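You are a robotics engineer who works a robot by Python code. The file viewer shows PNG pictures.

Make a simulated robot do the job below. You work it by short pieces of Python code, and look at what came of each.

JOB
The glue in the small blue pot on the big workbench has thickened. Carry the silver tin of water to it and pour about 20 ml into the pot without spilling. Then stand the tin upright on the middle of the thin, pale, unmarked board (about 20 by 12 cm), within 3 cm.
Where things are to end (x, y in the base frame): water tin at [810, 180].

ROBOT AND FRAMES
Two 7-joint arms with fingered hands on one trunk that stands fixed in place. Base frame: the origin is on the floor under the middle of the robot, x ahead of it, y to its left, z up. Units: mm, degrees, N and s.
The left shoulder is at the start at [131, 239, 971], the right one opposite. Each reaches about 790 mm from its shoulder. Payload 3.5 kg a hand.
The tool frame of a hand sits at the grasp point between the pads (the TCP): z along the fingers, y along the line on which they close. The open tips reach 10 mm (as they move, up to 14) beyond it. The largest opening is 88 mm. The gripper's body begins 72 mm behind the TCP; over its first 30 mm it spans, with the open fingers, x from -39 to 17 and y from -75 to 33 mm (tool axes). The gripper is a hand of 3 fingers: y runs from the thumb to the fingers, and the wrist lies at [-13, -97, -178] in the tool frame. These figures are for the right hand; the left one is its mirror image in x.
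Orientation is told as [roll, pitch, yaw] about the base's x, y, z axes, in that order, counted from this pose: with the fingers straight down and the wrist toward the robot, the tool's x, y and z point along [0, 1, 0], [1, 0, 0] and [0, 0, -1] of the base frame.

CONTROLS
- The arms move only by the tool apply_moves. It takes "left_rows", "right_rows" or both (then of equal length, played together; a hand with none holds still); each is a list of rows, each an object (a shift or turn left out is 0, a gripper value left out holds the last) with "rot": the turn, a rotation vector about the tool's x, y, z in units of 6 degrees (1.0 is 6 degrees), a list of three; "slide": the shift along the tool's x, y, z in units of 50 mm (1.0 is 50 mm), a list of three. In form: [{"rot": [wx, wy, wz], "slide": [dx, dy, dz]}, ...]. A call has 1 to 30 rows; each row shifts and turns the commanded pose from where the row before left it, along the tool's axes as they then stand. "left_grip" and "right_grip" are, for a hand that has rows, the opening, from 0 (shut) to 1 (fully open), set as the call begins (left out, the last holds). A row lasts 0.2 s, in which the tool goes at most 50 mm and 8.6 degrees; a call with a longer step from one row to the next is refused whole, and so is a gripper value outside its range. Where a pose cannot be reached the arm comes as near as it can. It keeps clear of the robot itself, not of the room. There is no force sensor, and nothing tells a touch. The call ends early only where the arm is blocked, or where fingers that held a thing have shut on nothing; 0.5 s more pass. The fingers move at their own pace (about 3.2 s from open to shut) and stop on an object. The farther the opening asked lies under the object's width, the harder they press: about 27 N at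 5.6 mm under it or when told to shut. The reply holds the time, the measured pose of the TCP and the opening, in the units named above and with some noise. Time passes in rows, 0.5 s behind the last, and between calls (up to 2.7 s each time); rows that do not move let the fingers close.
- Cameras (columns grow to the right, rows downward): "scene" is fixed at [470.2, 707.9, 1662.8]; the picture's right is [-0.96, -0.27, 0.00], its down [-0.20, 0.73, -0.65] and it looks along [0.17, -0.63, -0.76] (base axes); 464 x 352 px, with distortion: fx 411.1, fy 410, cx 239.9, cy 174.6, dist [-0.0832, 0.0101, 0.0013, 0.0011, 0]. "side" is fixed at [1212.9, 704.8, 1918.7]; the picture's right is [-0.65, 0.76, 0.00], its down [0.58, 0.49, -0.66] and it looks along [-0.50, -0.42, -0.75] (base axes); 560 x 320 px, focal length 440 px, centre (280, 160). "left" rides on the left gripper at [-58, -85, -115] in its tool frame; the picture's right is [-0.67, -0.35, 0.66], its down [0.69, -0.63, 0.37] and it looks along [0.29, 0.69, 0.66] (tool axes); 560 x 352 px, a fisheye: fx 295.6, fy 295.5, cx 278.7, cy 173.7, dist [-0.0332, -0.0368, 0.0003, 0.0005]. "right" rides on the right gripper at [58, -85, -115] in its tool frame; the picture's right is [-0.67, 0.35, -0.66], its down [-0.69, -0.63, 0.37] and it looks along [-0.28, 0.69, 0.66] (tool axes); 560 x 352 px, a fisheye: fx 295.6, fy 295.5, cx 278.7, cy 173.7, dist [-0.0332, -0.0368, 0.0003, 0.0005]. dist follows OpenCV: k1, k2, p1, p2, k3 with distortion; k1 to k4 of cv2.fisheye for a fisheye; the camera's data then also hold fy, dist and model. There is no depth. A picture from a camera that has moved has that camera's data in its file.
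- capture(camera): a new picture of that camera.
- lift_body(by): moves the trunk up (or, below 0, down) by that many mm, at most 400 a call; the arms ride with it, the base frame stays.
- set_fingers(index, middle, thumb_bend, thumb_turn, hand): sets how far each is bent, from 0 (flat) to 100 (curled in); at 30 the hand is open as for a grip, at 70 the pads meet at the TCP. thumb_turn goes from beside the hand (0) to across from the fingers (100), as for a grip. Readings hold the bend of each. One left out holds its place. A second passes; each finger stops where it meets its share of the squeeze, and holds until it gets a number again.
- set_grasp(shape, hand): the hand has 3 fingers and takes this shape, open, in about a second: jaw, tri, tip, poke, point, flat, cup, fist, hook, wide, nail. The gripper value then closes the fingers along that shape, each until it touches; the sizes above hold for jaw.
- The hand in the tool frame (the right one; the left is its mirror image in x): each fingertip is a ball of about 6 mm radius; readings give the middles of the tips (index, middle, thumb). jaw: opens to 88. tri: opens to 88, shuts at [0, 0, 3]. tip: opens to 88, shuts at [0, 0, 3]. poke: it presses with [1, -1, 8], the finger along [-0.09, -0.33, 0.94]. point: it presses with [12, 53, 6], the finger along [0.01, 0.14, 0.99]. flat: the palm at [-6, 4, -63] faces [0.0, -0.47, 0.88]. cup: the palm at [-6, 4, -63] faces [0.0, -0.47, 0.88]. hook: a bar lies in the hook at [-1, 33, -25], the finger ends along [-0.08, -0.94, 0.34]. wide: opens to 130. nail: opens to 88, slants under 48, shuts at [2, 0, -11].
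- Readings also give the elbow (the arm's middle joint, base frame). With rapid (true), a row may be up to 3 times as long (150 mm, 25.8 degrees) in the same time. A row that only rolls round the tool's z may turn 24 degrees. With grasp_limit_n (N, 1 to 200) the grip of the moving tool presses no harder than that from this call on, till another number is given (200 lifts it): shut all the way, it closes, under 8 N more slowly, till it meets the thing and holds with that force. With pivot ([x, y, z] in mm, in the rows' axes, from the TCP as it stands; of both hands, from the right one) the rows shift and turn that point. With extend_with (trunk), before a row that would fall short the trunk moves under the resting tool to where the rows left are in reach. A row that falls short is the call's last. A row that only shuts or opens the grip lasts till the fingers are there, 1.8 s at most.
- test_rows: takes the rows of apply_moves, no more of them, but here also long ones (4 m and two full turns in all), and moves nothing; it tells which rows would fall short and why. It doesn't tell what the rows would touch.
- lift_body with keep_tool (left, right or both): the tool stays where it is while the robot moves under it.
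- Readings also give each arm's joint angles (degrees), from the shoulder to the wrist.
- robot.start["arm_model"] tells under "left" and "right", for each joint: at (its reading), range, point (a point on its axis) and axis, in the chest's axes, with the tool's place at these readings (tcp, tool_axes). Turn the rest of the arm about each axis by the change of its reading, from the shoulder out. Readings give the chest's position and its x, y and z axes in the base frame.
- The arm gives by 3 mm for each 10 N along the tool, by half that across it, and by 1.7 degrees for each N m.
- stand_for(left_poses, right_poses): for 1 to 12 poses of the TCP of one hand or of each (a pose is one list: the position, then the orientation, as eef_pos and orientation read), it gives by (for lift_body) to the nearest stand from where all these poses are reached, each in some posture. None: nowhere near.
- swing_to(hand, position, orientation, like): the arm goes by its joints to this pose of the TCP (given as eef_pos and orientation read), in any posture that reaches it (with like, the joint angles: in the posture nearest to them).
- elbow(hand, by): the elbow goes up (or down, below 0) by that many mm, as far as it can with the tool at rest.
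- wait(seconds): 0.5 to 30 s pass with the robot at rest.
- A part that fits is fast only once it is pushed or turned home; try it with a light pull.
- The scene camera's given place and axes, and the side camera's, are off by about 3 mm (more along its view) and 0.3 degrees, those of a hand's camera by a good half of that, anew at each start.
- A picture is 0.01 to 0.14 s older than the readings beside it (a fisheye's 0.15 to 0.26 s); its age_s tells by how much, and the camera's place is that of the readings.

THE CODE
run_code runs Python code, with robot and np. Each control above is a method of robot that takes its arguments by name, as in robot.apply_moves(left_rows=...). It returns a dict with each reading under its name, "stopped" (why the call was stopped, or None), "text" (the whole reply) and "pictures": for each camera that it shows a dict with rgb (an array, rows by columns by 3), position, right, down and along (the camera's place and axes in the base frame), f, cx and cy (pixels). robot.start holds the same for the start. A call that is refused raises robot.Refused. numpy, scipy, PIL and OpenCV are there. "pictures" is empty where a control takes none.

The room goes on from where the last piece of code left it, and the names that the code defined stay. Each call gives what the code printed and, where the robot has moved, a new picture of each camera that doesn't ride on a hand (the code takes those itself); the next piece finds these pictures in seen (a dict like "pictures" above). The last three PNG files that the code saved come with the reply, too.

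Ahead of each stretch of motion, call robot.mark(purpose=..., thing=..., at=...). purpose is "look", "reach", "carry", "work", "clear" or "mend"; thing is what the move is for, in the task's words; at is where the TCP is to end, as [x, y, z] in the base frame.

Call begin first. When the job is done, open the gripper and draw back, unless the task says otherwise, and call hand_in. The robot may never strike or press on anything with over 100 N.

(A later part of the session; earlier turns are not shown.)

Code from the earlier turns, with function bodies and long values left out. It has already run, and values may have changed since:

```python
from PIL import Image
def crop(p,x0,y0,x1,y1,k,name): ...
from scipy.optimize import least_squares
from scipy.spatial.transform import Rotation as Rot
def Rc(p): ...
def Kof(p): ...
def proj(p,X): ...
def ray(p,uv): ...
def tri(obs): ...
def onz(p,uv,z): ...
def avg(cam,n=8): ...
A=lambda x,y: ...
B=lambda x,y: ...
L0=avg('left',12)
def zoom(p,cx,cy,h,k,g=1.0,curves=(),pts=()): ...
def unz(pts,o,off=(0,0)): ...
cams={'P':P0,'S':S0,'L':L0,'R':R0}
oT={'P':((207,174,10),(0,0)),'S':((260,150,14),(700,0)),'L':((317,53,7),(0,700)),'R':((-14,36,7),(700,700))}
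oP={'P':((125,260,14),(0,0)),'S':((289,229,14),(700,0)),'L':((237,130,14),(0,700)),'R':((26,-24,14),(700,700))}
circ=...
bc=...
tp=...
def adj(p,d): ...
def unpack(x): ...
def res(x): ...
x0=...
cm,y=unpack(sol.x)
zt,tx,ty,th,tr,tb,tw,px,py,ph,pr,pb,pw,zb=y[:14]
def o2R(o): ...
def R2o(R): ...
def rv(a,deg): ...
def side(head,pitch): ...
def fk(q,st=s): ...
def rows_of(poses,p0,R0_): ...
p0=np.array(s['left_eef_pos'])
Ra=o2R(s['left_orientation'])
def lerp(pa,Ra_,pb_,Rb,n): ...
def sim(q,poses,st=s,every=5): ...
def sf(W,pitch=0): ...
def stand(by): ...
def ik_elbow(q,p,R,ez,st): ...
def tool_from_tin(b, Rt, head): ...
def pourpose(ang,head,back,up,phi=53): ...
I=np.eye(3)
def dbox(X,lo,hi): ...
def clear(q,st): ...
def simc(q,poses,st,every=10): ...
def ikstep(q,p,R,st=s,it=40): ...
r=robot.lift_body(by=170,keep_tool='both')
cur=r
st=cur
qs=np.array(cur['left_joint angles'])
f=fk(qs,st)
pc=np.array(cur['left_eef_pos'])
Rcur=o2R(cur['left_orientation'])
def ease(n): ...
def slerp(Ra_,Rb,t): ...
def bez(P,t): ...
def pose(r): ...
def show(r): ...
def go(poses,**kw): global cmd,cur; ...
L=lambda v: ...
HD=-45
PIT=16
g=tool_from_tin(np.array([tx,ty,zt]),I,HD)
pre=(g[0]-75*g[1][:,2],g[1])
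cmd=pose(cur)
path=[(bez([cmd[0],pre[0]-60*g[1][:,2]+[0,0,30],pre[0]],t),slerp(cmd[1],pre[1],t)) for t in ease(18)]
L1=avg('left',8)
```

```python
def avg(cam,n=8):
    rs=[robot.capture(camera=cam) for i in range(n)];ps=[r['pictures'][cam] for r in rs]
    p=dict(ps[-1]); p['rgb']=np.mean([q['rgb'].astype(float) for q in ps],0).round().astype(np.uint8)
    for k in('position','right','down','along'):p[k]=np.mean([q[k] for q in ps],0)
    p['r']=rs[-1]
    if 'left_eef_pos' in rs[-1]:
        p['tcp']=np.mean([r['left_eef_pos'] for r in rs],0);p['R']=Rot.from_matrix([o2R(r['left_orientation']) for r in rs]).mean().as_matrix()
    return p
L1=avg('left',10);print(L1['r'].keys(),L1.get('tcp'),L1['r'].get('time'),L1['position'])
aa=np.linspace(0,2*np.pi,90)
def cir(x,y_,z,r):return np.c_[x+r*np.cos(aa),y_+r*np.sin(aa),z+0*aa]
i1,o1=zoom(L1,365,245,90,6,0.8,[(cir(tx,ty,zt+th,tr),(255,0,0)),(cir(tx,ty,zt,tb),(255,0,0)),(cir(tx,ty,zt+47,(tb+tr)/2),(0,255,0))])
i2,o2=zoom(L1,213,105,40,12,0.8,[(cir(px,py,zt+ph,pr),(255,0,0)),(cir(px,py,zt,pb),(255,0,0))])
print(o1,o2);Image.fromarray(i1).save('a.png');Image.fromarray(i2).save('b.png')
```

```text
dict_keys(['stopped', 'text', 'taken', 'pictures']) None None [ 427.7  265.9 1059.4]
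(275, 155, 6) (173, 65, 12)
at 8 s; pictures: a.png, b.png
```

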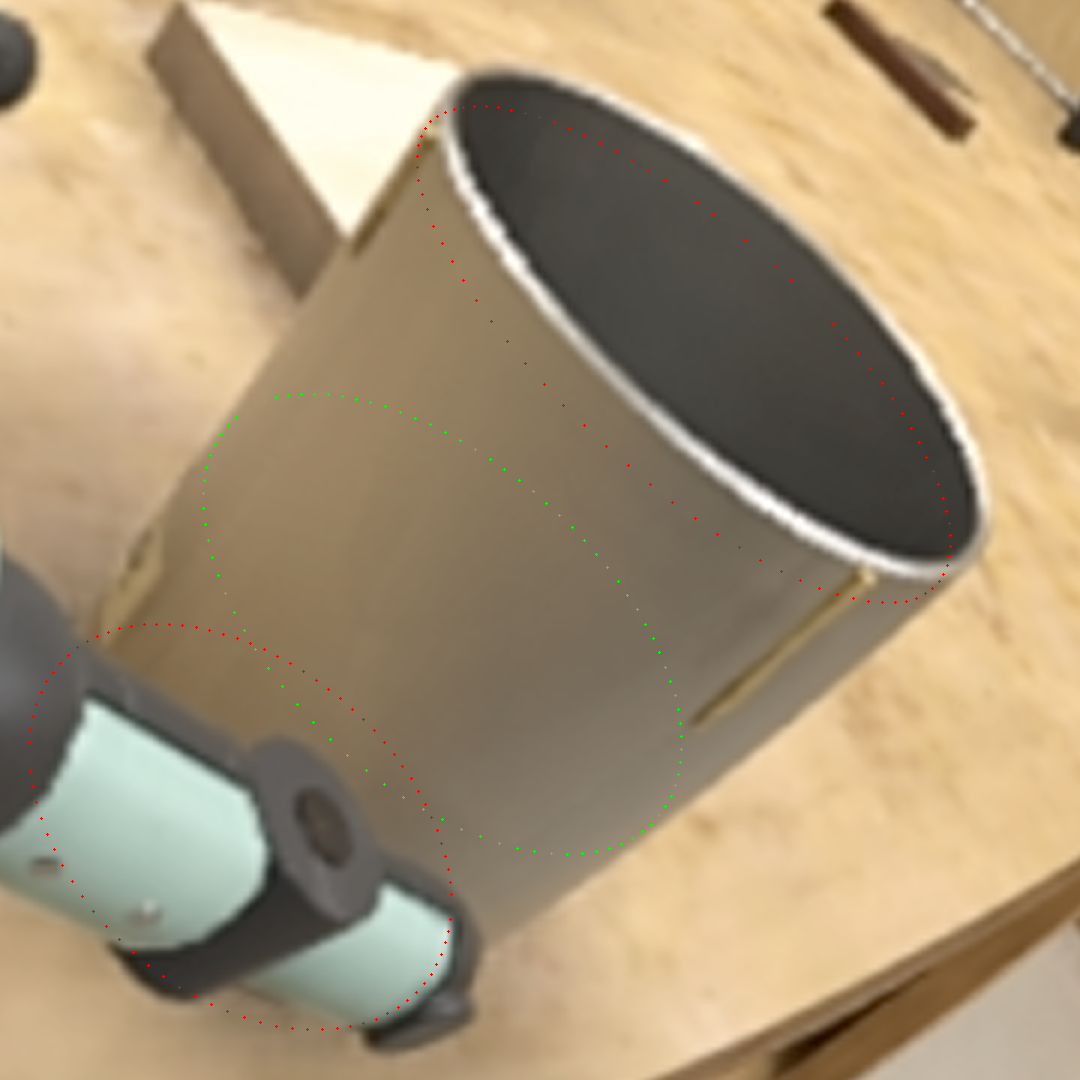

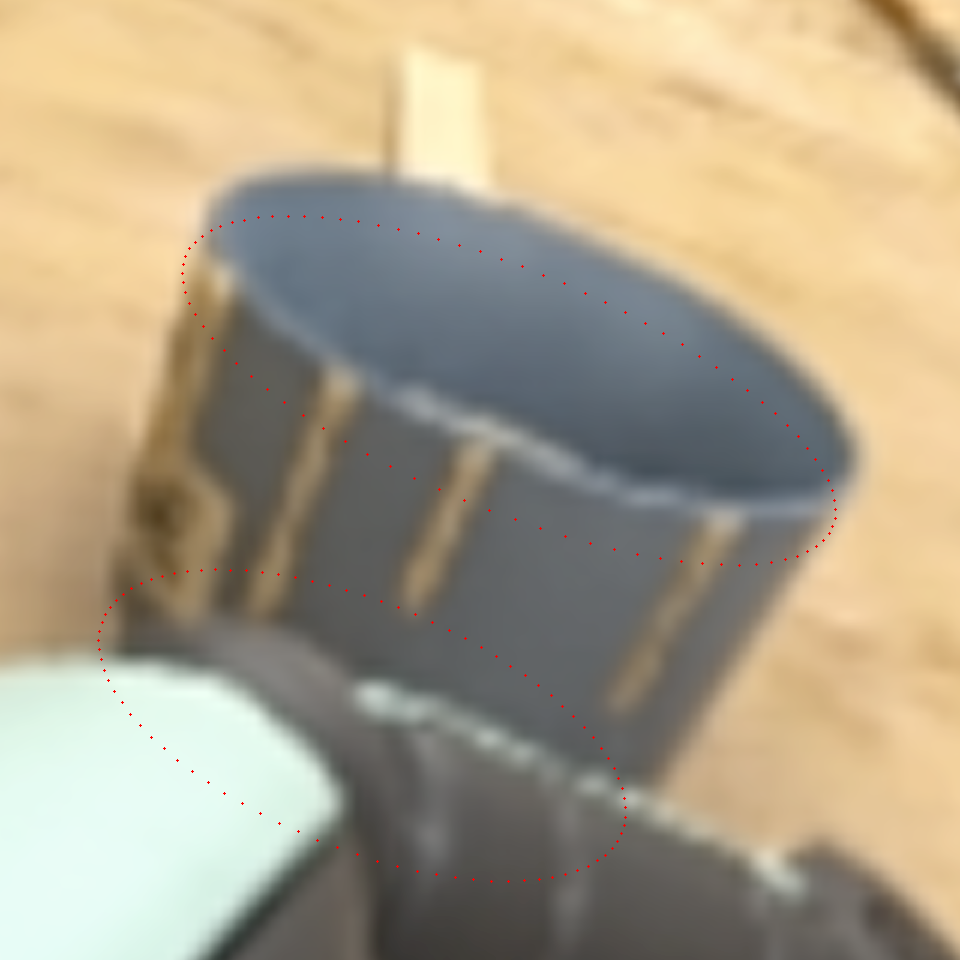

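```python
cams['M']=L1
oT['M']=(o1,(0,0));oP['M']=(o2,(0,0))
circ['rim'][1]['M']=[(495,68),(590,89),(700,148),(810,238),(900,336),(965,435),(985,510),(965,558),(915,570),(850,553),(750,497),(650,420),(560,322),(485,222),(446,130),(456,85)]
circ['prim'][1]['M']=[(320,170),(450,187),(600,242),(740,322),(830,400),(858,465),(825,505),(750,513),(650,498),(550,462),(420,405),(300,335),(225,270),(207,222),(245,180)]
sil=[(410,165),(330,268),(240,392),(170,500),(940,597),(800,708),(650,822),(510,925)]
psil=[(820,540),(745,655),(665,775),(170,340),(130,490)]
bc[3]['M']=(767/2.5-.5,387/2.5-.5)
def adjc(p,d): # correction in the camera's own axes
    Cc=Rc(p).T;return adj(p,np.r_[Cc@d[:3],Cc@d[3:]])
def unpack(x):
    c={n:adjc(cams[n],x[6*i:6*i+6]) for i,n in enumerate('PSLR')};c['M']=adjc(cams['M'],x[12:18]+x[24:30]);return c,x[30:]
def raycone(p,uv,cx,cy,z0,r0,z1,r1):
    d=ray(p,uv);o=p['position'];t=np.linspace(80,500,1700)
    X=o+d[:,None,:]*t[None,:,None]
    return (np.hypot(X[...,0]-cx,X[...,1]-cy)-(r0+(r1-r0)*(X[...,2]-z0)/(z1-z0))).min(1)
def res(x):
    cm,y=unpack(x);r=[]
    for i,sg in enumerate([1,1,.6,.6,.25]): r+=list(x[6*i:6*i+3]/(np.array([2.5,2.5,5])*sg))+list(x[6*i+3:6*i+6]/(.25*sg))
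    zt,tx,ty,th,tr,tb,tw,px,py,ph,pr,pb,pw,zb=y[:14];tro,tbo=y[-2:]
    C={'rim':(tx,ty,zt+th,tr),'bot':(tx,ty,zt,tb),'wat':(tx,ty,zt+tw,tbo+(tro-tbo)*tw/th-1.4),'prim':(px,py,zt+ph,pr),'pbot':(px,py,zt,pb),'glue':(px,py,zt+pw,pb+(pr-pb)*pw/ph-1.2)}
    for n,(o,d) in circ.items():
        cx,cy,z,rr=C[n]
        for c,pts in d.items():
            X=onz(cm[c],unz(pts,*o[c]),z);r+=list((np.hypot(X[:,0]-cx,X[:,1]-cy)-rr)/(0.6 if c=='M' else 1.0))
    r+=list(raycone(cm['M'],unz(sil,o1),tx,ty,zt,tbo,zt+th,tro)/.3)+list(raycone(cm['M'],unz(psil,o2),px,py,zt,pb+.5,zt+ph,pr)/.6)
    for i,d in enumerate(bc+tp):
        X=np.r_[y[14+2*i:16+2*i],zb if i<4 else zt]
        for c,uv in d.items(): r+=list((proj(cm[c],X)[0]-uv)/.4)
    r+=list((proj(cm['M'],np.r_[y[20:22],zt])[0]-unz((147,58),o1))/.5)
    return np.array(r)
tp[3]['M']=(251/2.5-.5,307/2.5-.5);tp[1]['M']=(351/2.5-.5,305/2.5-.5)
sol=least_squares(res,np.r_[np.zeros(30),y[:32],39,35]);cm,y=unpack(sol.x);camd=sol.x[:30].reshape(5,6)
sd=np.sqrt(np.diag(np.linalg.inv(sol.jac.T@sol.jac)))
print(camd.round(2),np.std(sol.fun),np.abs(sol.fun).max())
for n,v,e in zip('zt,tx,ty,th,tr,tb,tw,px,py,ph,pr,pb,pw,zb'.split(','),y,sd[30:]):print(n,round(v,1),round(e,2))
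print(y[-2:],y[14:22].reshape(4,2).mean(0))
P1=adjc(avg('scene'),camd[0]);S1=adjc(avg('side'),camd[1]);m=pose(cur);tips=np.array(cur['left_fingertips'])@m[1].T+m[0]
def ball(p,c,r=6):
    v=c-p['position'];v/=np.linalg.norm(v);a=np.cross(v,[0,0,1.]);a/=np.linalg.norm(a);b=np.cross(v,a);return c+r*(np.outer(np.cos(aa[::3]),a)+np.outer(np.sin(aa[::3]),b))
ims=[zoom(p,*proj(p,m[0])[0],h,k,.8,[(ball(p,t),(255,0,0)) for t in tips])[0] for p,h,k in((P1,40,7),(S1,28,10),(cm['M'],140,2))]
Image.fromarray(np.hstack(ims)).save('a.png')
```

```text
[[ 5.35 -3.78  2.14 -0.14 -0.4  -0.94]
 [-1.21  7.62  9.26  0.72  0.25 -0.76]
 [-3.5  -6.59 -5.69 -1.39 -0.28  0.33]
 [-4.4   1.01 -5.06  1.95  0.29 -0.47]
 [-0.04  0.04 -4.18 -0.47  0.12  0.44]] 7.577435950624535 65.53988888355242
zt 914.4 1.22
tx 599.6 1.45
ty 209.8 0.69
th 84.2 0.42
tr 39.1 0.16
tb 37.3 0.31
tw 36.4 0.51
px 727.7 1.62
py 415.5 0.92
ph 30.0 0.31
pr 34.8 0.16
pb 33.3 0.24
pw 9.7 0.56
zb 931.6 1.22
[40.60353507 36.6598908 ] [807.4050443  198.96848942]
at 8 s; pictures: a.png
```

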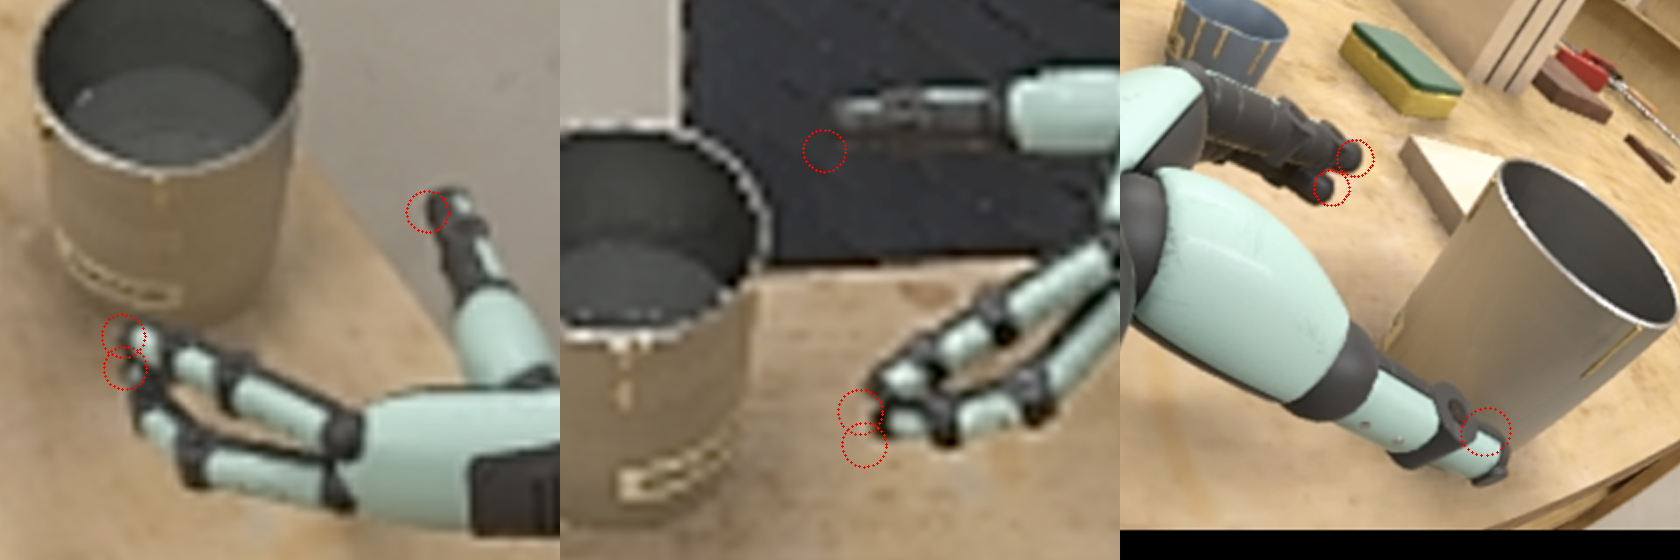

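```python
bc[2]['M']=bc[3].pop('M')
import inspect
_res=res
def res(x):
    r=_res(x);c,y=unpack(x);r[-2:]=(proj(c['M'],np.r_[y[18:20],y[0]])[0]-unz((147,58),o1))/.5;return r
sol=least_squares(res,np.r_[np.zeros(30),x0[24:],39,35]);cm,y=unpack(sol.x);camd=sol.x[:30].reshape(5,6)
sd=np.sqrt(np.diag(np.linalg.inv(sol.jac.T@sol.jac)))
print(camd.round(2),np.std(sol.fun),np.abs(sol.fun).max())
for n,v,e in zip('zt,tx,ty,th,tr,tb,tw,px,py,ph,pr,pb,pw,zb'.split(','),y,sd[30:]):print(n,round(v,1),round(e,2))
print(y[-2:],y[14:22].reshape(4,2).mean(0))
P1=adjc(avg('scene'),camd[0]);S1=adjc(avg('side'),camd[1])
ims=[zoom(p,*proj(p,m[0])[0],h,k,.8,[(ball(p,t),(255,0,0)) for t in tips])[0] for p,h,k in((P1,40,7),(S1,28,10),(cm['M'],140,2))]
Image.fromarray(np.hstack(ims)).save('a.png')
print((L1['position']-m[0])@m[1],(L0['position']-p0)@Ra)
```

```text
[[-0.28 -0.41  4.69  0.08 -0.06 -0.02]
 [-1.67  0.36  2.7   0.23  0.02  0.04]
 [-0.57  2.    1.8   0.01 -0.13 -0.15]
 [ 0.48 -0.68 -5.11  0.18  0.13 -0.04]
 [ 0.04  0.22 -0.12 -0.01 -0.06 -0.15]] 1.5841768800602145 15.290649512797643
zt 904.8 1.24
tx 603.8 1.45
ty 208.9 0.69
th 91.1 0.44
tr 39.1 0.16
tb 35.1 0.3
tw 44.2 0.52
px 733.9 1.61
py 413.0 0.92
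ph 37.7 0.32
pr 35.6 0.16
pb 31.6 0.27
pw 16.3 0.55
zb 919.7 1.26
[39.1451905  34.04314429] [809.97302549 176.1121676 ]
[ -57.40345247  -84.64120942 -115.46089949] [ -59.2  -85.9 -115.5]
at 8 s; pictures: a.png
```

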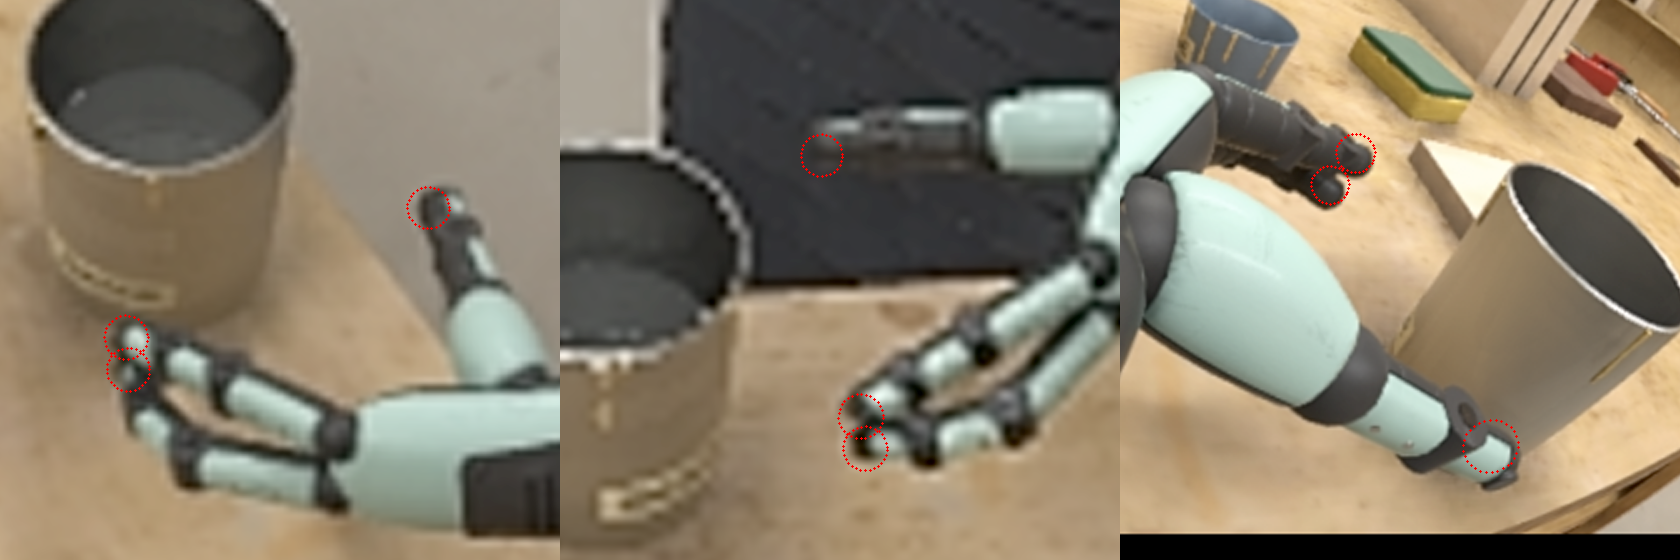

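```python
sol=least_squares(res,sol.x,loss='soft_l1',f_scale=1.5);cm,y=unpack(sol.x);camd=sol.x[:30].reshape(5,6)
print(camd.round(2),np.std(sol.fun),len(sol.fun),[(i,round(v,1)) for i,v in enumerate(sol.fun) if abs(v)>2.5])
for n,v in zip('zt,tx,ty,th,tr,tb,tw,px,py,ph,pr,pb,pw,zb'.split(','),y):print(n,round(v,1),end='; ')
print(y[-2:],y[14:22].reshape(4,2).mean(0))
for i,d in enumerate(bc+tp):
    X=np.r_[y[14+2*i:16+2*i],y[13] if i<4 else y[0]];print(i,X.round(),{c:(proj(cm[c],X)[0]-uv).round(1).tolist() for c,uv in d.items()},proj(cm['M'],X)[0]*2.5)
```

```text
[[-0.13 -0.35  5.27  0.05 -0.11  0.02]
 [-0.69 -0.39  3.16  0.14 -0.04  0.09]
 [-0.82  1.44  1.36 -0.04 -0.13  0.01]
 [ 0.83 -0.93 -4.78  0.13  0.11 -0.03]
 [-0.11  0.15  0.42 -0.02 -0.06 -0.05]] 2.0453407516062803 298 [(180, np.float64(-2.6)), (219, np.float64(-4.5)), (221, np.float64(2.7)), (271, np.float64(3.8)), (272, np.float64(2.8)), (275, np.float64(32.1))]
zt 901.9; tx 604.6; ty 209.1; th 93.4; tr 39.1; tb 34.2; tw 46.1; px 734.8; py 413.5; ph 40.6; pr 35.8; pb 30.5; pw 19.3; zb 918.7; [39.55837324 33.85649935] [810.95708232 176.05899682]
0 [839.  64. 919.] {'P': [0.1, 0.4], 'S': [0.0, 0.1], 'L': [0.0, 0.2], 'R': [0.3, 0.1]} [1078.6377469   564.93694802]
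1 [924. 148. 919.] {'P': [-0.5, -0.3], 'S': [0.1, 0.0], 'L': [0.8, -0.2], 'R': [-0.4, -0.2]} [976.80372833 442.22441102]
2 [783. 288. 919.] {'P': [0.4, -0.5], 'S': [-0.1, -0.1], 'L': [0.1, 0.2], 'R': [0.6, 0.3], 'M': [-0.6, -0.3]} [764.21333194 384.9167849 ]
3 [698. 204. 919.] {'P': [-0.1, -0.0], 'S': [0.2, -0.2], 'R': [0.1, -0.0]} [880.20877846 554.36029373]
4 [604. 430. 902.] {'P': [0.1, 0.3], 'S': [0.0, -0.4], 'L': [-0.2, -0.3]} [296.15555383 346.68081098]
5 [630. 425. 902.] {'P': [-0.1, 1.5], 'S': [1.1, 0.4], 'M': [0.4, 12.8]} [350.70153683 335.81610138]
6 [504. 245. 902.] {'P': [-0.0, -0.2], 'S': [0.0, 0.0], 'L': [-0.0, 0.1]} [563.33410702 901.3547207 ]
7 [604. 464. 902.] {'P': [0.3, -0.7], 'S': [-0.1, -0.2], 'L': [-0.2, 0.1], 'M': [0.0, -0.9]} [249.79617849 303.51330564]
8 [486. 266. 902.] {'P': [0.0, -0.2], 'S': [-0.1, -0.4], 'L': [-0.2, 0.1]} [445.54479456 902.46893098]
at 8 s; pictures: none, as the robot has not moved
```

```python
tp[1].pop('M');sol=least_squares(res,sol.x,loss='soft_l1',f_scale=1.5);cm,y=unpack(sol.x);camd=sol.x[:30].reshape(5,6)
zt,tx,ty,th,tr,tb,tw,px,py,ph,pr,pb,pw,zb=y[:14];print(y[:14].round(1))
g=tool_from_tin(np.array([tx,ty,zt]),I,HD);g=(g[0]-1.0*g[1][:,2],g[1])
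cmd=(cmd[0]+np.array([-0.6,-1.0,2.2]),slerp(cmd[1],m[1],.5))
path=[(cmd[0]+(g[0]-cmd[0])*t,slerp(cmd[1],g[1],t)) for t in ease(9)]
robot.mark(purpose='reach',thing='silver tin of water',at=L(g[0]))
go(path)
def look(n=6):
    return adjc(avg('scene',n),camd[0]),adjc(avg('side',n),camd[1]),adjc(avg('left',n),camd[2])
P2,S2,L2=look()
cv=[(cir(tx,ty,zt+th,tr)[::2],(255,0,0))]
ims=[zoom(p,*proj(p,g[0])[0],h,k,.8,cv)[0] for p,h,k in((P2,50,7),(S2,35,10))]
Image.fromarray(np.hstack(ims)).save('a.png');Image.fromarray(zoom(L2,320,200,150,3,.8,cv)[0]).save('b.png')
```

```text
[901.5 604.8 209.2  93.9  39.1  34.1  46.3 734.9 413.6  41.2  35.8  30.2
  19.8 918.6]
stopped None
time 9.7
left_eef_pos [604.5, 210.7, 954.0]
left_orientation [-74.1, 0.0, 45.2]
left_finger_gap 87.9
left_bend [30.0, 30.0, 30.0, 97.0]
left_fingertips [[-4.7, 49.5, 1.8], [8.5, 49.9, 3.4], [-0.2, -49.7, 1.1]]
left_joint angles [19.0, 18.5, -4.2, 105.7, 19.3, -44.6, 104.3]
left_elbow [146.2, 325.8, 894.9]
chest position [7.1, 0.7, 1172.1]
err [0.4 0.8 1.3] [-0.07 -0.07  0.2 ] clr [ 79. 159.]
at 10 s; pictures: scene, side, a.png, b.png
```

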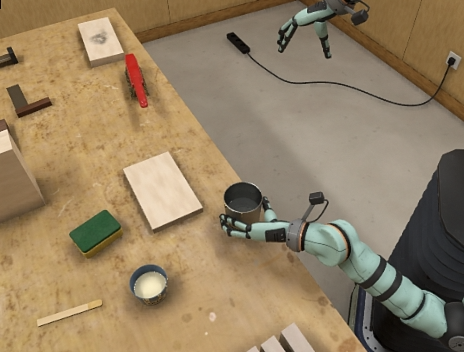

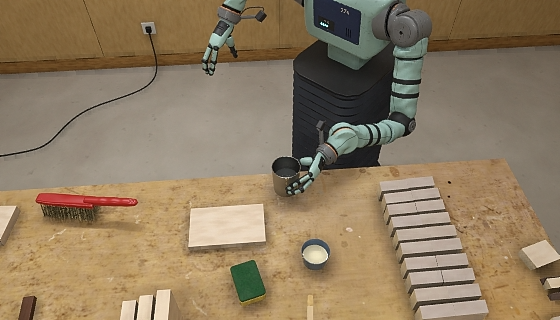

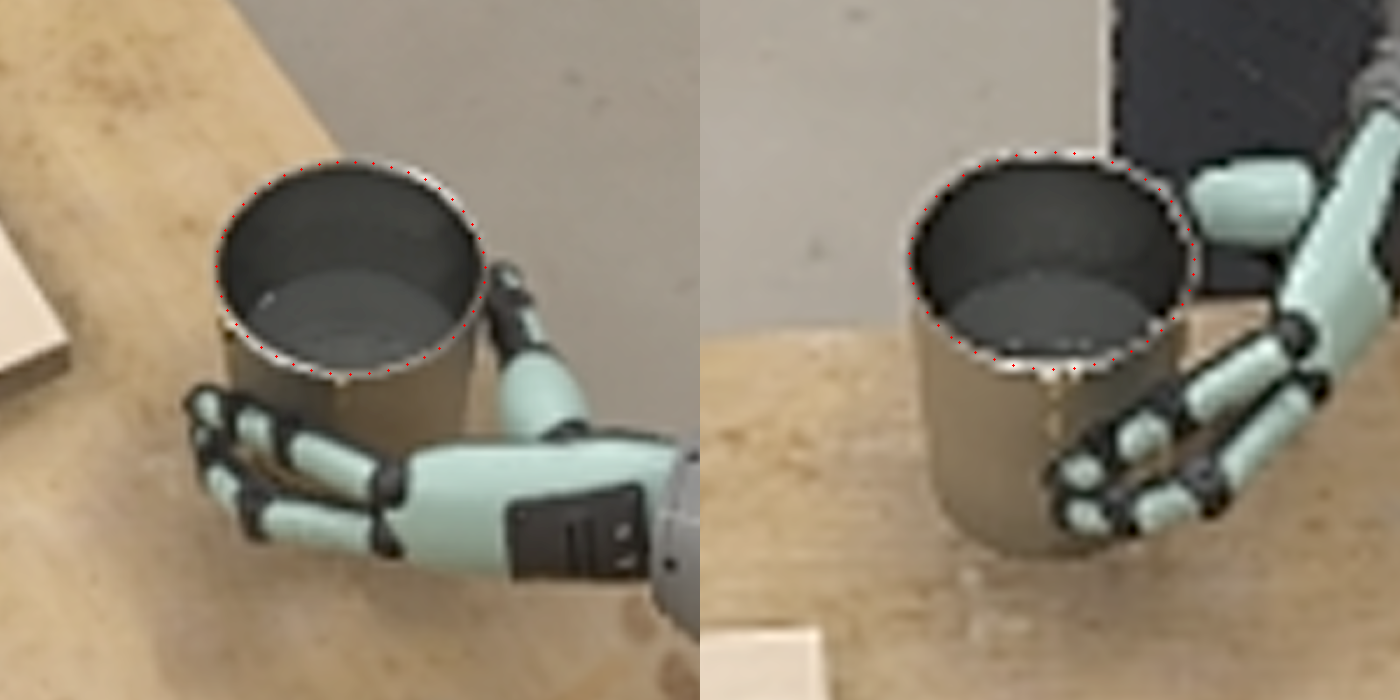

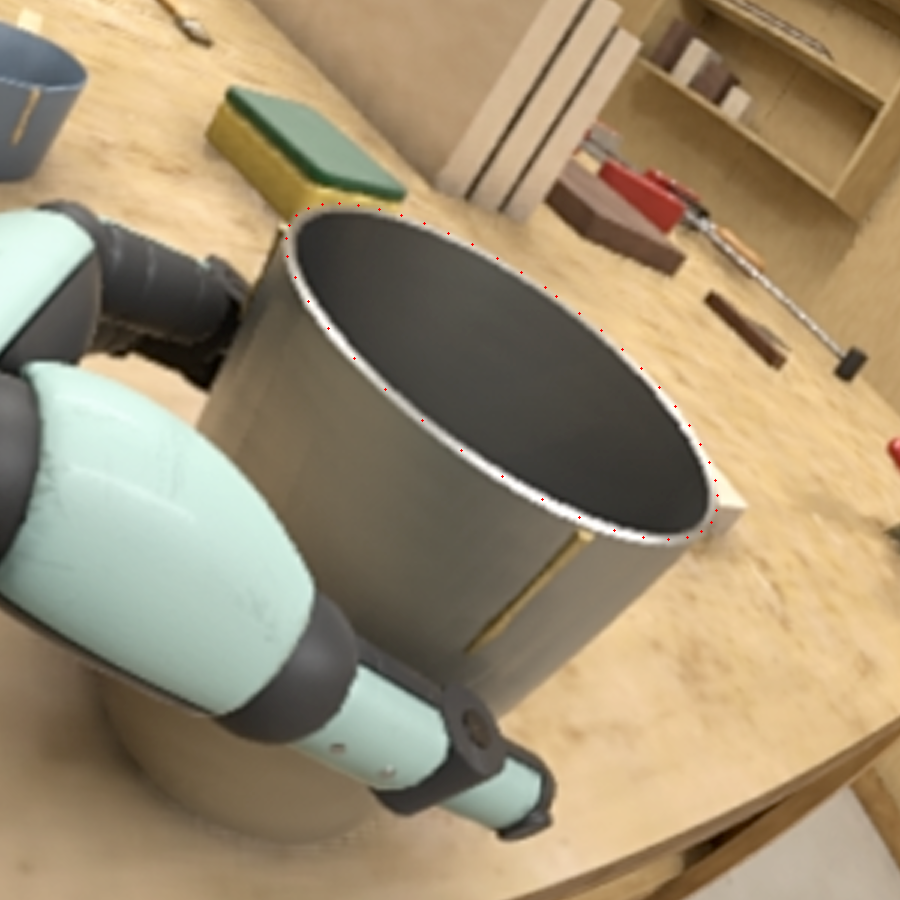

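```python
go([cmd],left_grip=0.0,grasp_limit_n=20)
print(cur['text'][:300])
P3,S3,L3=look()
ims=[zoom(p,*proj(p,g[0])[0],h,k,.8,cv)[0] for p,h,k in((P3,50,7),(S3,35,10))]
Image.fromarray(np.hstack(ims)).save('a.png');Image.fromarray(zoom(L3,320,200,150,3,.8,cv)[0]).save('b.png')
```

```text
stopped None
time 11.1
left_eef_pos [604.5, 210.8, 954.1]
left_orientation [-74.1, 0.0, 45.2]
left_finger_gap 71.3
left_bend [37.0, 38.0, 41.0, 98.0]
left_fingertips [[-4.9, 42.3, 3.6], [8.9, 41.4, 2.8], [0.3, -39.8, 3.5]]
left_joint angles [19.0, 18.6, -4.2, 105.7, 19.4, -44.7, 104.4]
left_elbow [146.2, 325.8, 894.9]
chest position [7.1, 0.7, 1172.1]
err [0.4 0.9 1.4] [-0.07 -0.07  0.2 ] clr [ 79. 158.]
time: 11.1
left_eef_pos: [604.5, 210.8, 954.1]
left_orientation: [-74.1, 0.0, 45.2]
left_finger_gap: 71.3
left_shape: jaw
left_bend: [37.0, 38.0, 41.0, 98.0]
left_fingertips: [[-4.9, 42.3, 3.6], [8.9, 41.4, 2.8], [0.3, -39.8, 3.5]]
left_joint angles: [19.0, 18.6, -4.2, 105.7, 19.4, -44.7, 104.4]
lef
at 11 s; pictures: scene, side, a.png, b.png
```

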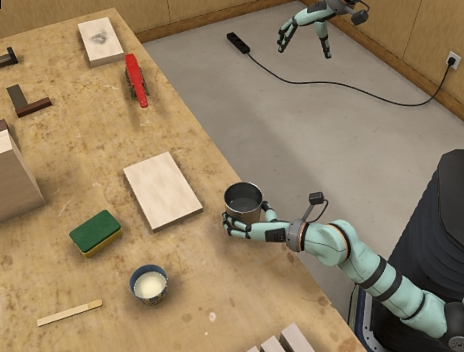

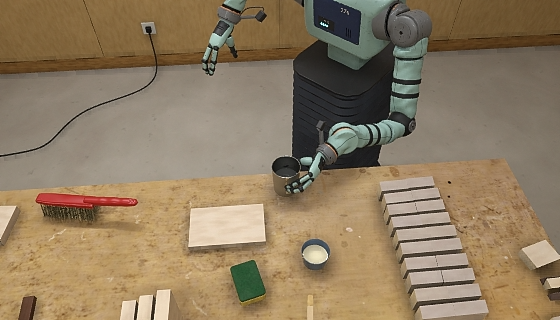

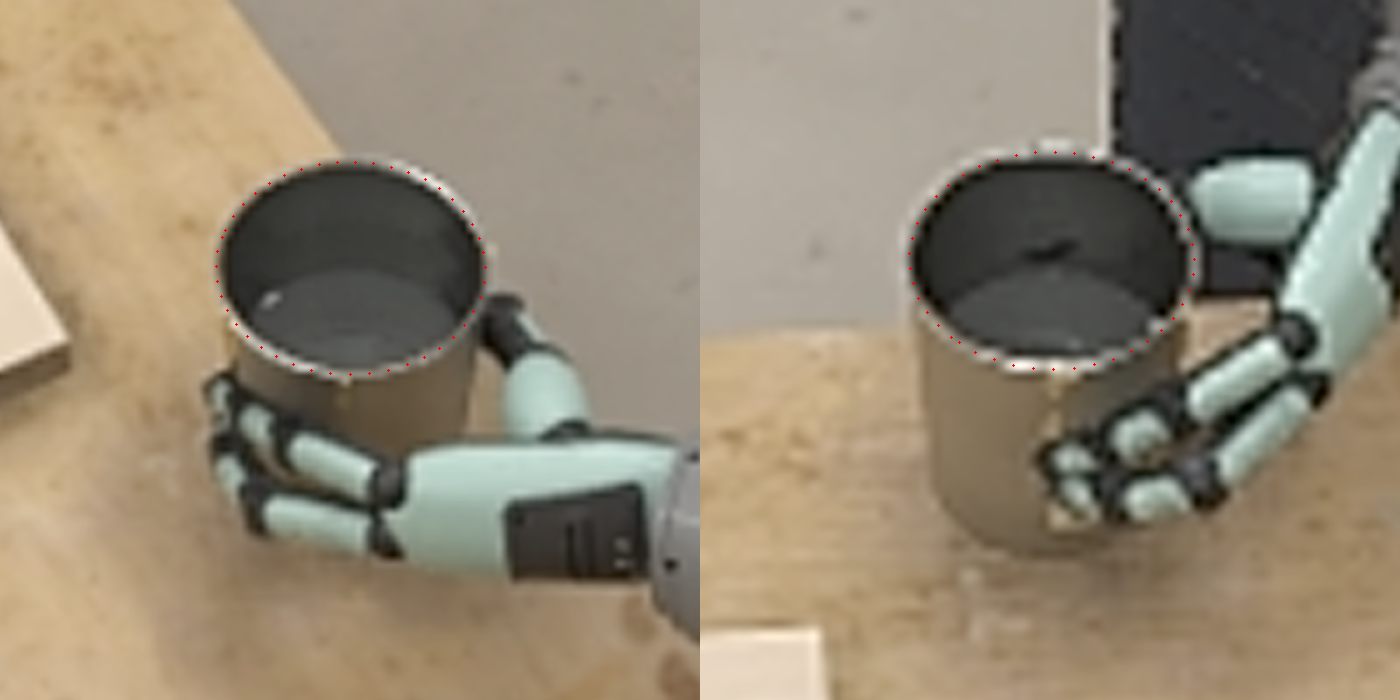

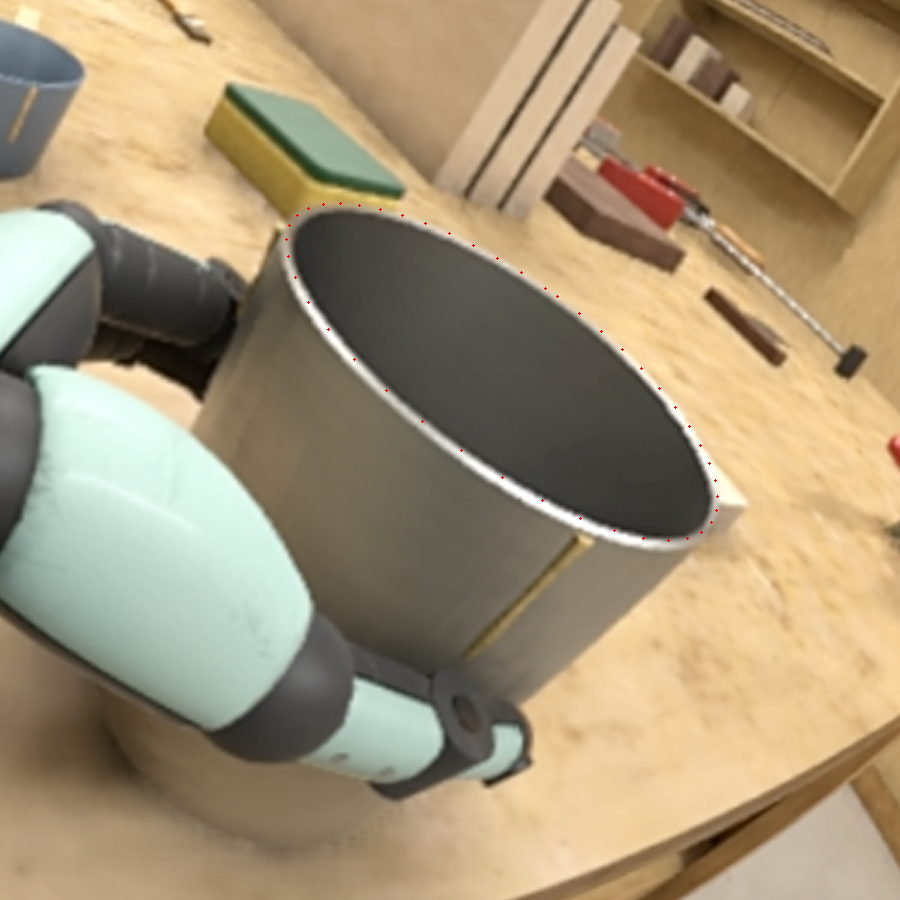

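```python
gm=pose(cur)
cmd=(cmd[0]+np.array([0.3,0.6,1.0]),cmd[1]);gc=cmd
up=(cmd[0]+np.array([3,12,55.]),cmd[1])
robot.mark(purpose='carry',thing='silver tin of water',at=L(pourpose(35,12,22,52)[0]))
go([(bez([cmd[0],cmd[0]+[0,0,35],up[0]],t),cmd[1]) for t in ease(7)])
P4,S4,L4=look()
dv=pose(cur)[0]-gm[0];cv=[(cir(tx,ty,zt+th,tr)[::2]+dv,(255,0,0)),(cir(tx,ty,zt,tb)[::2]+dv,(255,0,0))]
ims=[zoom(p,*proj(p,up[0])[0],h,k,.8,cv)[0] for p,h,k in((P4,50,7),(S4,35,10))]
Image.fromarray(np.hstack(ims)).save('a.png');Image.fromarray(zoom(L4,320,200,150,3,.8,cv)[0]).save('b.png')
# volumes
def vol(ang,rt=38.3,rb=32.7,H=94.3,z0=2.):
    z=np.linspace(z0,H,600);r=rb+(rt-rb)*z/H
    x=np.clip((rt-(H-z)/np.tan(np.radians(ang)))/r,-1,1)
    return np.trapezoid(r*r*(np.arccos(x)-x*np.sqrt(1-x*x)),z)/1e3
def volup(h,rt=38.3,rb=32.7,H=94.3,z0=2.):
    z=np.linspace(z0,h,300);return np.trapezoid(np.pi*(rb+(rt-rb)*z/H)**2,z)/1e3
V0=volup(tw);print(V0,[(a_,round(V0-vol(a_),1)) for a_ in range(48,60)])
```

```text
stopped None
time 12.8
left_eef_pos [606.7, 221.7, 1007.9]
left_orientation [-74.1, 0.0, 45.2]
left_finger_gap 70.5
left_bend [37.0, 38.0, 42.0, 98.0]
left_fingertips [[-4.9, 42.3, 3.6], [8.9, 41.4, 2.8], [0.3, -39.8, 3.5]]
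left_joint angles [23.0, 21.3, -1.1, 110.7, 27.0, -55.5, 106.5]
left_elbow [167.1, 336.5, 905.7]
chest position [9.1, 0.4, 1172.1]
err [-0.7 -0.8 -0.8] [-0.07 -0.07  0.2 ] clr [108. 164.]
162.117462317214 [(48, np.float64(-27.2)), (49, np.float64(-21.4)), (50, np.float64(-15.5)), (51, np.float64(-9.3)), (52, np.float64(-2.9)), (53, np.float64(3.7)), (54, np.float64(10.4)), (55, np.float64(17.2)), (56, np.float64(23.9)), (57, np.float64(30.6)), (58, np.float64(37.2)), (59, np.float64(43.7))]
at 13 s; pictures: scene, side, a.png, b.png
```

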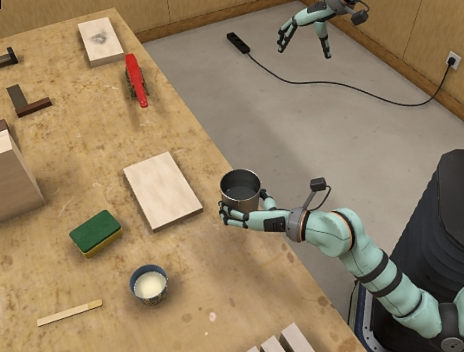

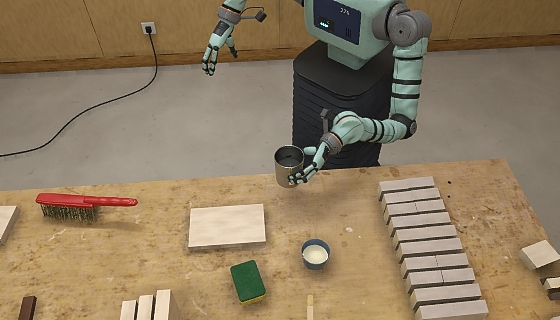

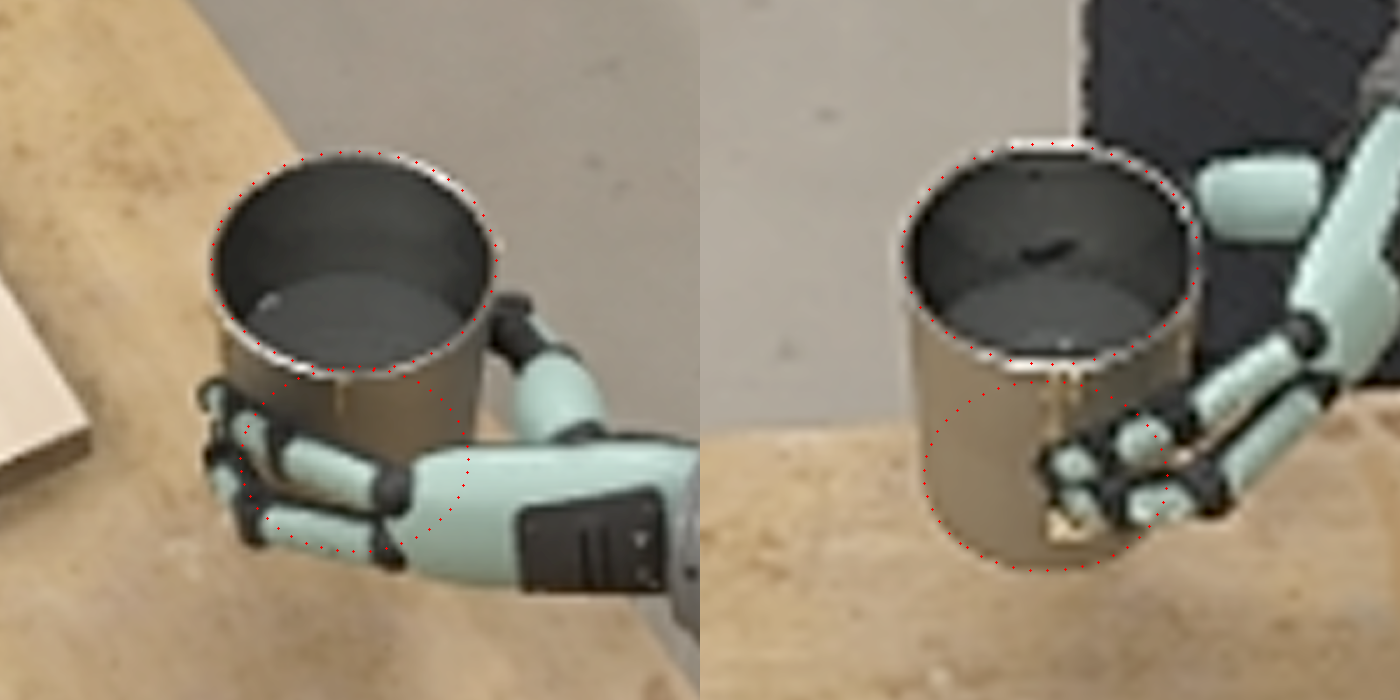

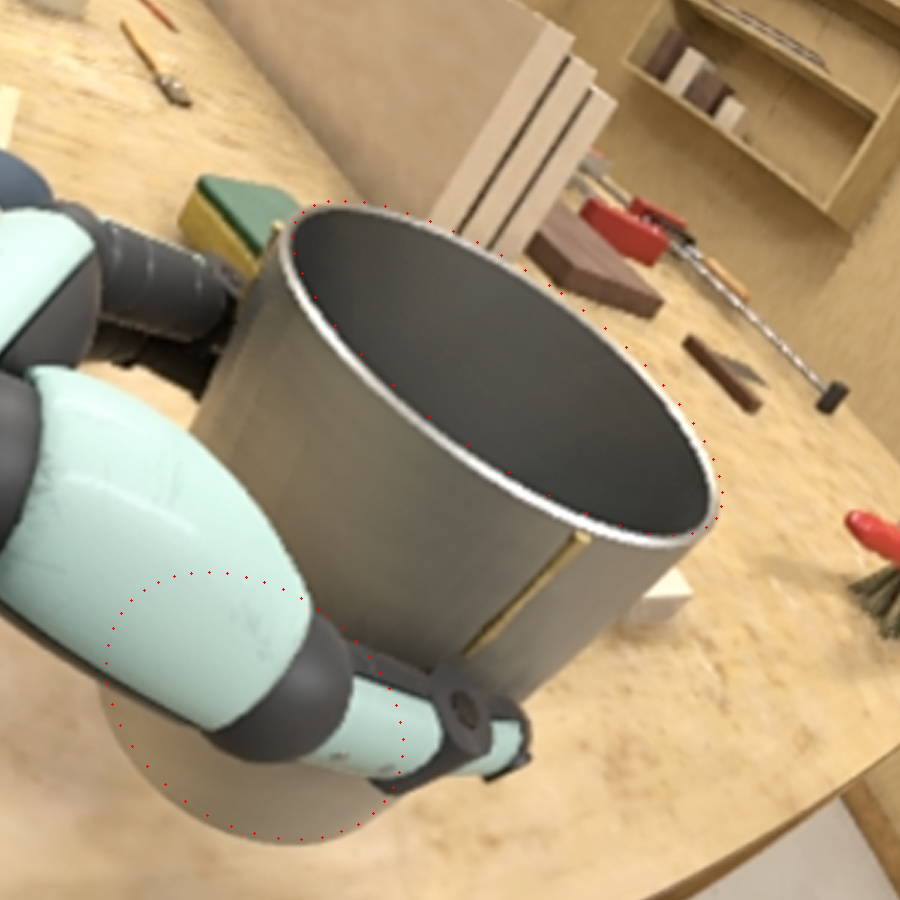

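```python
# tin frame in the tool
b_t=gc[1].T@(np.array([tx-.7,ty-.3,zt])-gc[0]);A_t=gc[1].T.copy()
def tool_from_tin(b,Rt,head):
    R=Rt@side(head,PIT);return b-R@b_t,R
print(b_t)
tinpts=np.vstack([cir(0,0,z,34+5.8*z/95)[::2] for z in np.linspace(0,95,20)])@A_t.T+b_t
hp=np.array([(0,-41,4,8),(0,-44,-8,11),(0,-36,-35,12),(0,-30,-52,15),(0,-22,-72,16),(9,42,3,7),(10,50,-10,8),(10,49,-32,9),(10,25,-65,14),(25,0,-85,15),(25,-40,-100,15),(13,-64,-134,42),(13,-97,-178,50),(-58,-85,-115,25)],float)
def dpot(X): return np.hypot(np.maximum(0,np.hypot(X[:,0]-px,X[:,1]-py)-37),np.maximum(0,X[:,2]-zt-42))
def chk(ps,every=1):
    for i,(p,R) in enumerate(ps):
        if i%every and i!=len(ps)-1:continue
        X=tinpts@R.T+p;H=hp[:,:3]@R.T+p;ax=R@A_t[:,2]
        print(i,p.round(),'tilt',round(np.degrees(np.arccos(min(1,ax[2]))),1),'tin-pot',dpot(X).min().round(),'hand-pot',(dpot(H)-hp[:,3]).min().round(),'tin-z',(X[:,2].min()-zt).round(),'hand-z',((H[:,2]-hp[:,3]).min()-zt).round())
HP=12
def pp(a): return pourpose(a,HP,np.interp(a,[20,36,48,60],[34,20,12,11]),np.interp(a,[20,36,48,52,60],[80,54,34,31,29]))
a=pp(36)
def carry(t):
    hd=HD+(HP-HD)*min(1,t/0.95);u=np.clip((t-.45)/.55,0,1);ang=36*u**1.5
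    aa_=np.radians(hd-53);Rt=rv([-np.sin(aa_),np.cos(aa_),0],ang)
    return bez([cmd[0],cmd[0]+[8,70,30],a[0]+[-55,-25,40],a[0]],t),Rt@side(hd,PIT)
path=[carry(t) for t in ease(26)];chk(path,2)
chk([pp(x) for x in(40,44,48,52,56,60)])
simc(np.array(cur['left_joint angles']),path+[pp(x) for x in(40,44,48,52,56,60)],cur,8)
print(robot.test_rows(left_rows=rows_of(path+[pp(48),pp(60)],*cmd))['text'])
p_,R_=pp(55);Cc=Rc(L4)@pose(cur)[1];pv=dict(L4);pv['position']=p_+R_@[-58,-85,-115]
for k,v in zip(('right','down','along'),Cc@R_.T):pv[k]=v
print(pv['position'],proj(pv,cir(px,py,zt+ph,pr)[::15]).round())
```

```text
[50.00509869 -1.34350288 15.26517104]
0 [ 607.  223. 1009.] tilt 0.0 tin-pot 160.0 hand-pot 144.0 tin-z 55.0 hand-z 90.0
2 [ 608.  231. 1012.] tilt 0.0 tin-pot 154.0 hand-pot 140.0 tin-z 58.0 hand-z 93.0
4 [ 610.  245. 1016.] tilt 0.0 tin-pot 142.0 hand-pot 132.0 tin-z 63.0 hand-z 97.0
6 [ 612.  266. 1021.] tilt 0.0 tin-pot 125.0 hand-pot 121.0 tin-z 67.0 hand-z 102.0
8 [ 615.  294. 1024.] tilt 0.0 tin-pot 104.0 hand-pot 109.0 tin-z 71.0 hand-z 105.0
10 [ 619.  326. 1026.] tilt 0.0 tin-pot 81.0 hand-pot 97.0 tin-z 72.0 hand-z 107.0
12 [ 624.  360. 1024.] tilt 1.0 tin-pot 59.0 hand-pot 89.0 tin-z 70.0 hand-z 106.0
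14 [ 632.  393. 1020.] tilt 5.9 tin-pot 42.0 hand-pot 87.0 tin-z 63.0 hand-z 104.0
16 [ 641.  420. 1013.] tilt 12.6 tin-pot 33.0 hand-pot 78.0 tin-z 53.0 hand-z 95.0
18 [ 651.  441. 1006.] tilt 20.0 tin-pot 31.0 hand-pot 57.0 tin-z 43.0 hand-z 83.0
20 [662. 454. 998.] tilt 26.9 tin-pot 29.0 hand-pot 39.0 tin-z 34.0 hand-z 71.0
22 [671. 461. 991.] tilt 32.4 tin-pot 24.0 hand-pot 27.0 tin-z 27.0 hand-z 62.0
24 [676. 464. 987.] tilt 35.6 tin-pot 21.0 hand-pot 21.0 tin-z 23.0 hand-z 57.0
25 [677. 464. 987.] tilt 36.0 tin-pot 20.0 hand-pot 20.0 tin-z 22.0 hand-z 56.0
0 [678. 463. 984.] tilt 40.0 tin-pot 17.0 hand-pot 16.0 tin-z 20.0 hand-z 51.0
1 [680. 462. 982.] tilt 44.0 tin-pot 14.0 hand-pot 13.0 tin-z 18.0 hand-z 47.0
2 [682. 460. 979.] tilt 48.0 tin-pot 10.0 hand-pot 10.0 tin-z 16.0 hand-z 43.0
3 [682. 459. 980.] tilt 52.0 tin-pot 10.0 hand-pot 10.0 tin-z 18.0 hand-z 42.0
4 [683. 459. 983.] tilt 56.0 tin-pot 12.0 hand-pot 12.0 tin-z 23.0 hand-z 44.0
5 [684. 458. 986.] tilt 60.0 tin-pot 13.0 hand-pot 14.0 tin-z 28.0 hand-z 46.0
[ 24.  17.   5. 111.  17. -62. 113.] 0.0 E [174. 317. 903.] W [ 414.  288. 1060.] clr [106. 153.]
[ 31.  15.  13.  99. -10. -67. 121.] 0.0 E [208. 304. 917.] W [ 457.  320. 1058.] clr [ 91. 120.]
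[ 44.  18.   9.  72. -33. -74. 127.] 0.0 E [265. 303. 960.] W [ 543.  315. 1035.] clr [ 77. 111.]
[ 49.  20.   2.  63. -36. -79. 113.] 0.0 E [285. 305. 981.] W [ 568.  297. 1029.] clr [ 77. 110.]
every row is in reach
left fingertips at the last pose, as now bent (base frame): [[693.0, 488.0, 1015.0], [681.0, 492.0, 1010.0], [681.0, 431.0, 957.0]]
[ 658.71370602  312.14828454 1023.57028189] [[482. 233.]
 [427. 240.]
 [380. 271.]
 [383. 309.]
 [459. 309.]
 [505. 259.]]
at 13 s; pictures: scene, side
```

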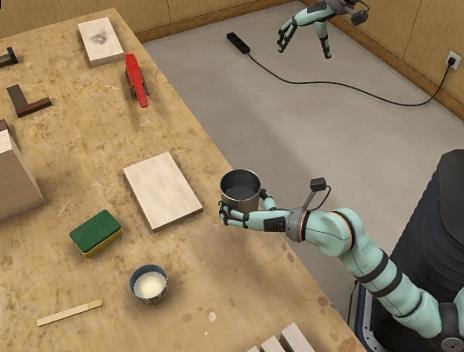

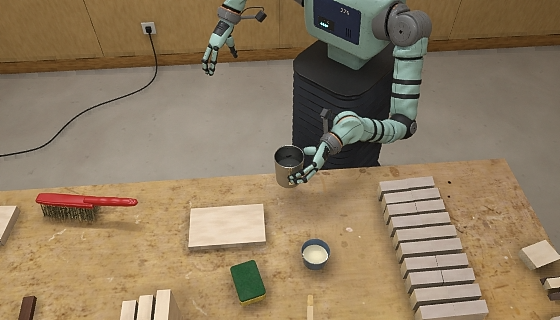

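```python
robot.mark(purpose='carry',thing='silver tin of water',at=L(path[-1][0]))
go(path)
def tincv(m):
    return [((cir(0,0,th,tr)[::2]@A_t.T+b_t)@m[1].T+m[0],(255,0,0)),((cir(0,0,0,tb)[::2]@A_t.T+b_t)@m[1].T+m[0],(255,0,0))]
def view(PSL,extra=[]):
    P_,S_,L_=PSL;cv=tincv(pose(cur))+[(cir(px,py,zt+ph,pr)[::2],(0,255,0)),(cir(px,py,zt+pw,31.7)[::2],(255,0,255))]+extra
    ims=[zoom(p,*proj(p,[712,435,960])[0],h,k,.8,cv)[0] for p,h,k in((P_,50,7),(S_,35,10))]
    Image.fromarray(np.hstack(ims)).save('a.png');Image.fromarray(zoom(L_,380,215,140,4,.8,cv)[0]).save('b.png')
V5=look(8);view(V5)
```

```text
stopped None
time 18.1
left_eef_pos [675.6, 464.6, 986.3]
left_orientation [-50.7, -27.8, 96.5]
left_finger_gap 69.8
left_bend [37.0, 38.0, 42.0, 99.0]
left_fingertips [[-5.1, 42.3, 2.4], [10.4, 40.9, 2.7], [0.3, -39.8, 3.5]]
left_joint angles [43.7, 17.5, 8.9, 72.3, -33.9, -74.5, 126.0]
left_elbow [266.5, 301.4, 959.5]
chest position [8.9, 0.9, 1173.1]
err [-0.9  0.1 -0.6] [-0.17 -0.3   0.32] clr [ 78. 112.]
at 18 s; pictures: scene, side, a.png, b.png
```

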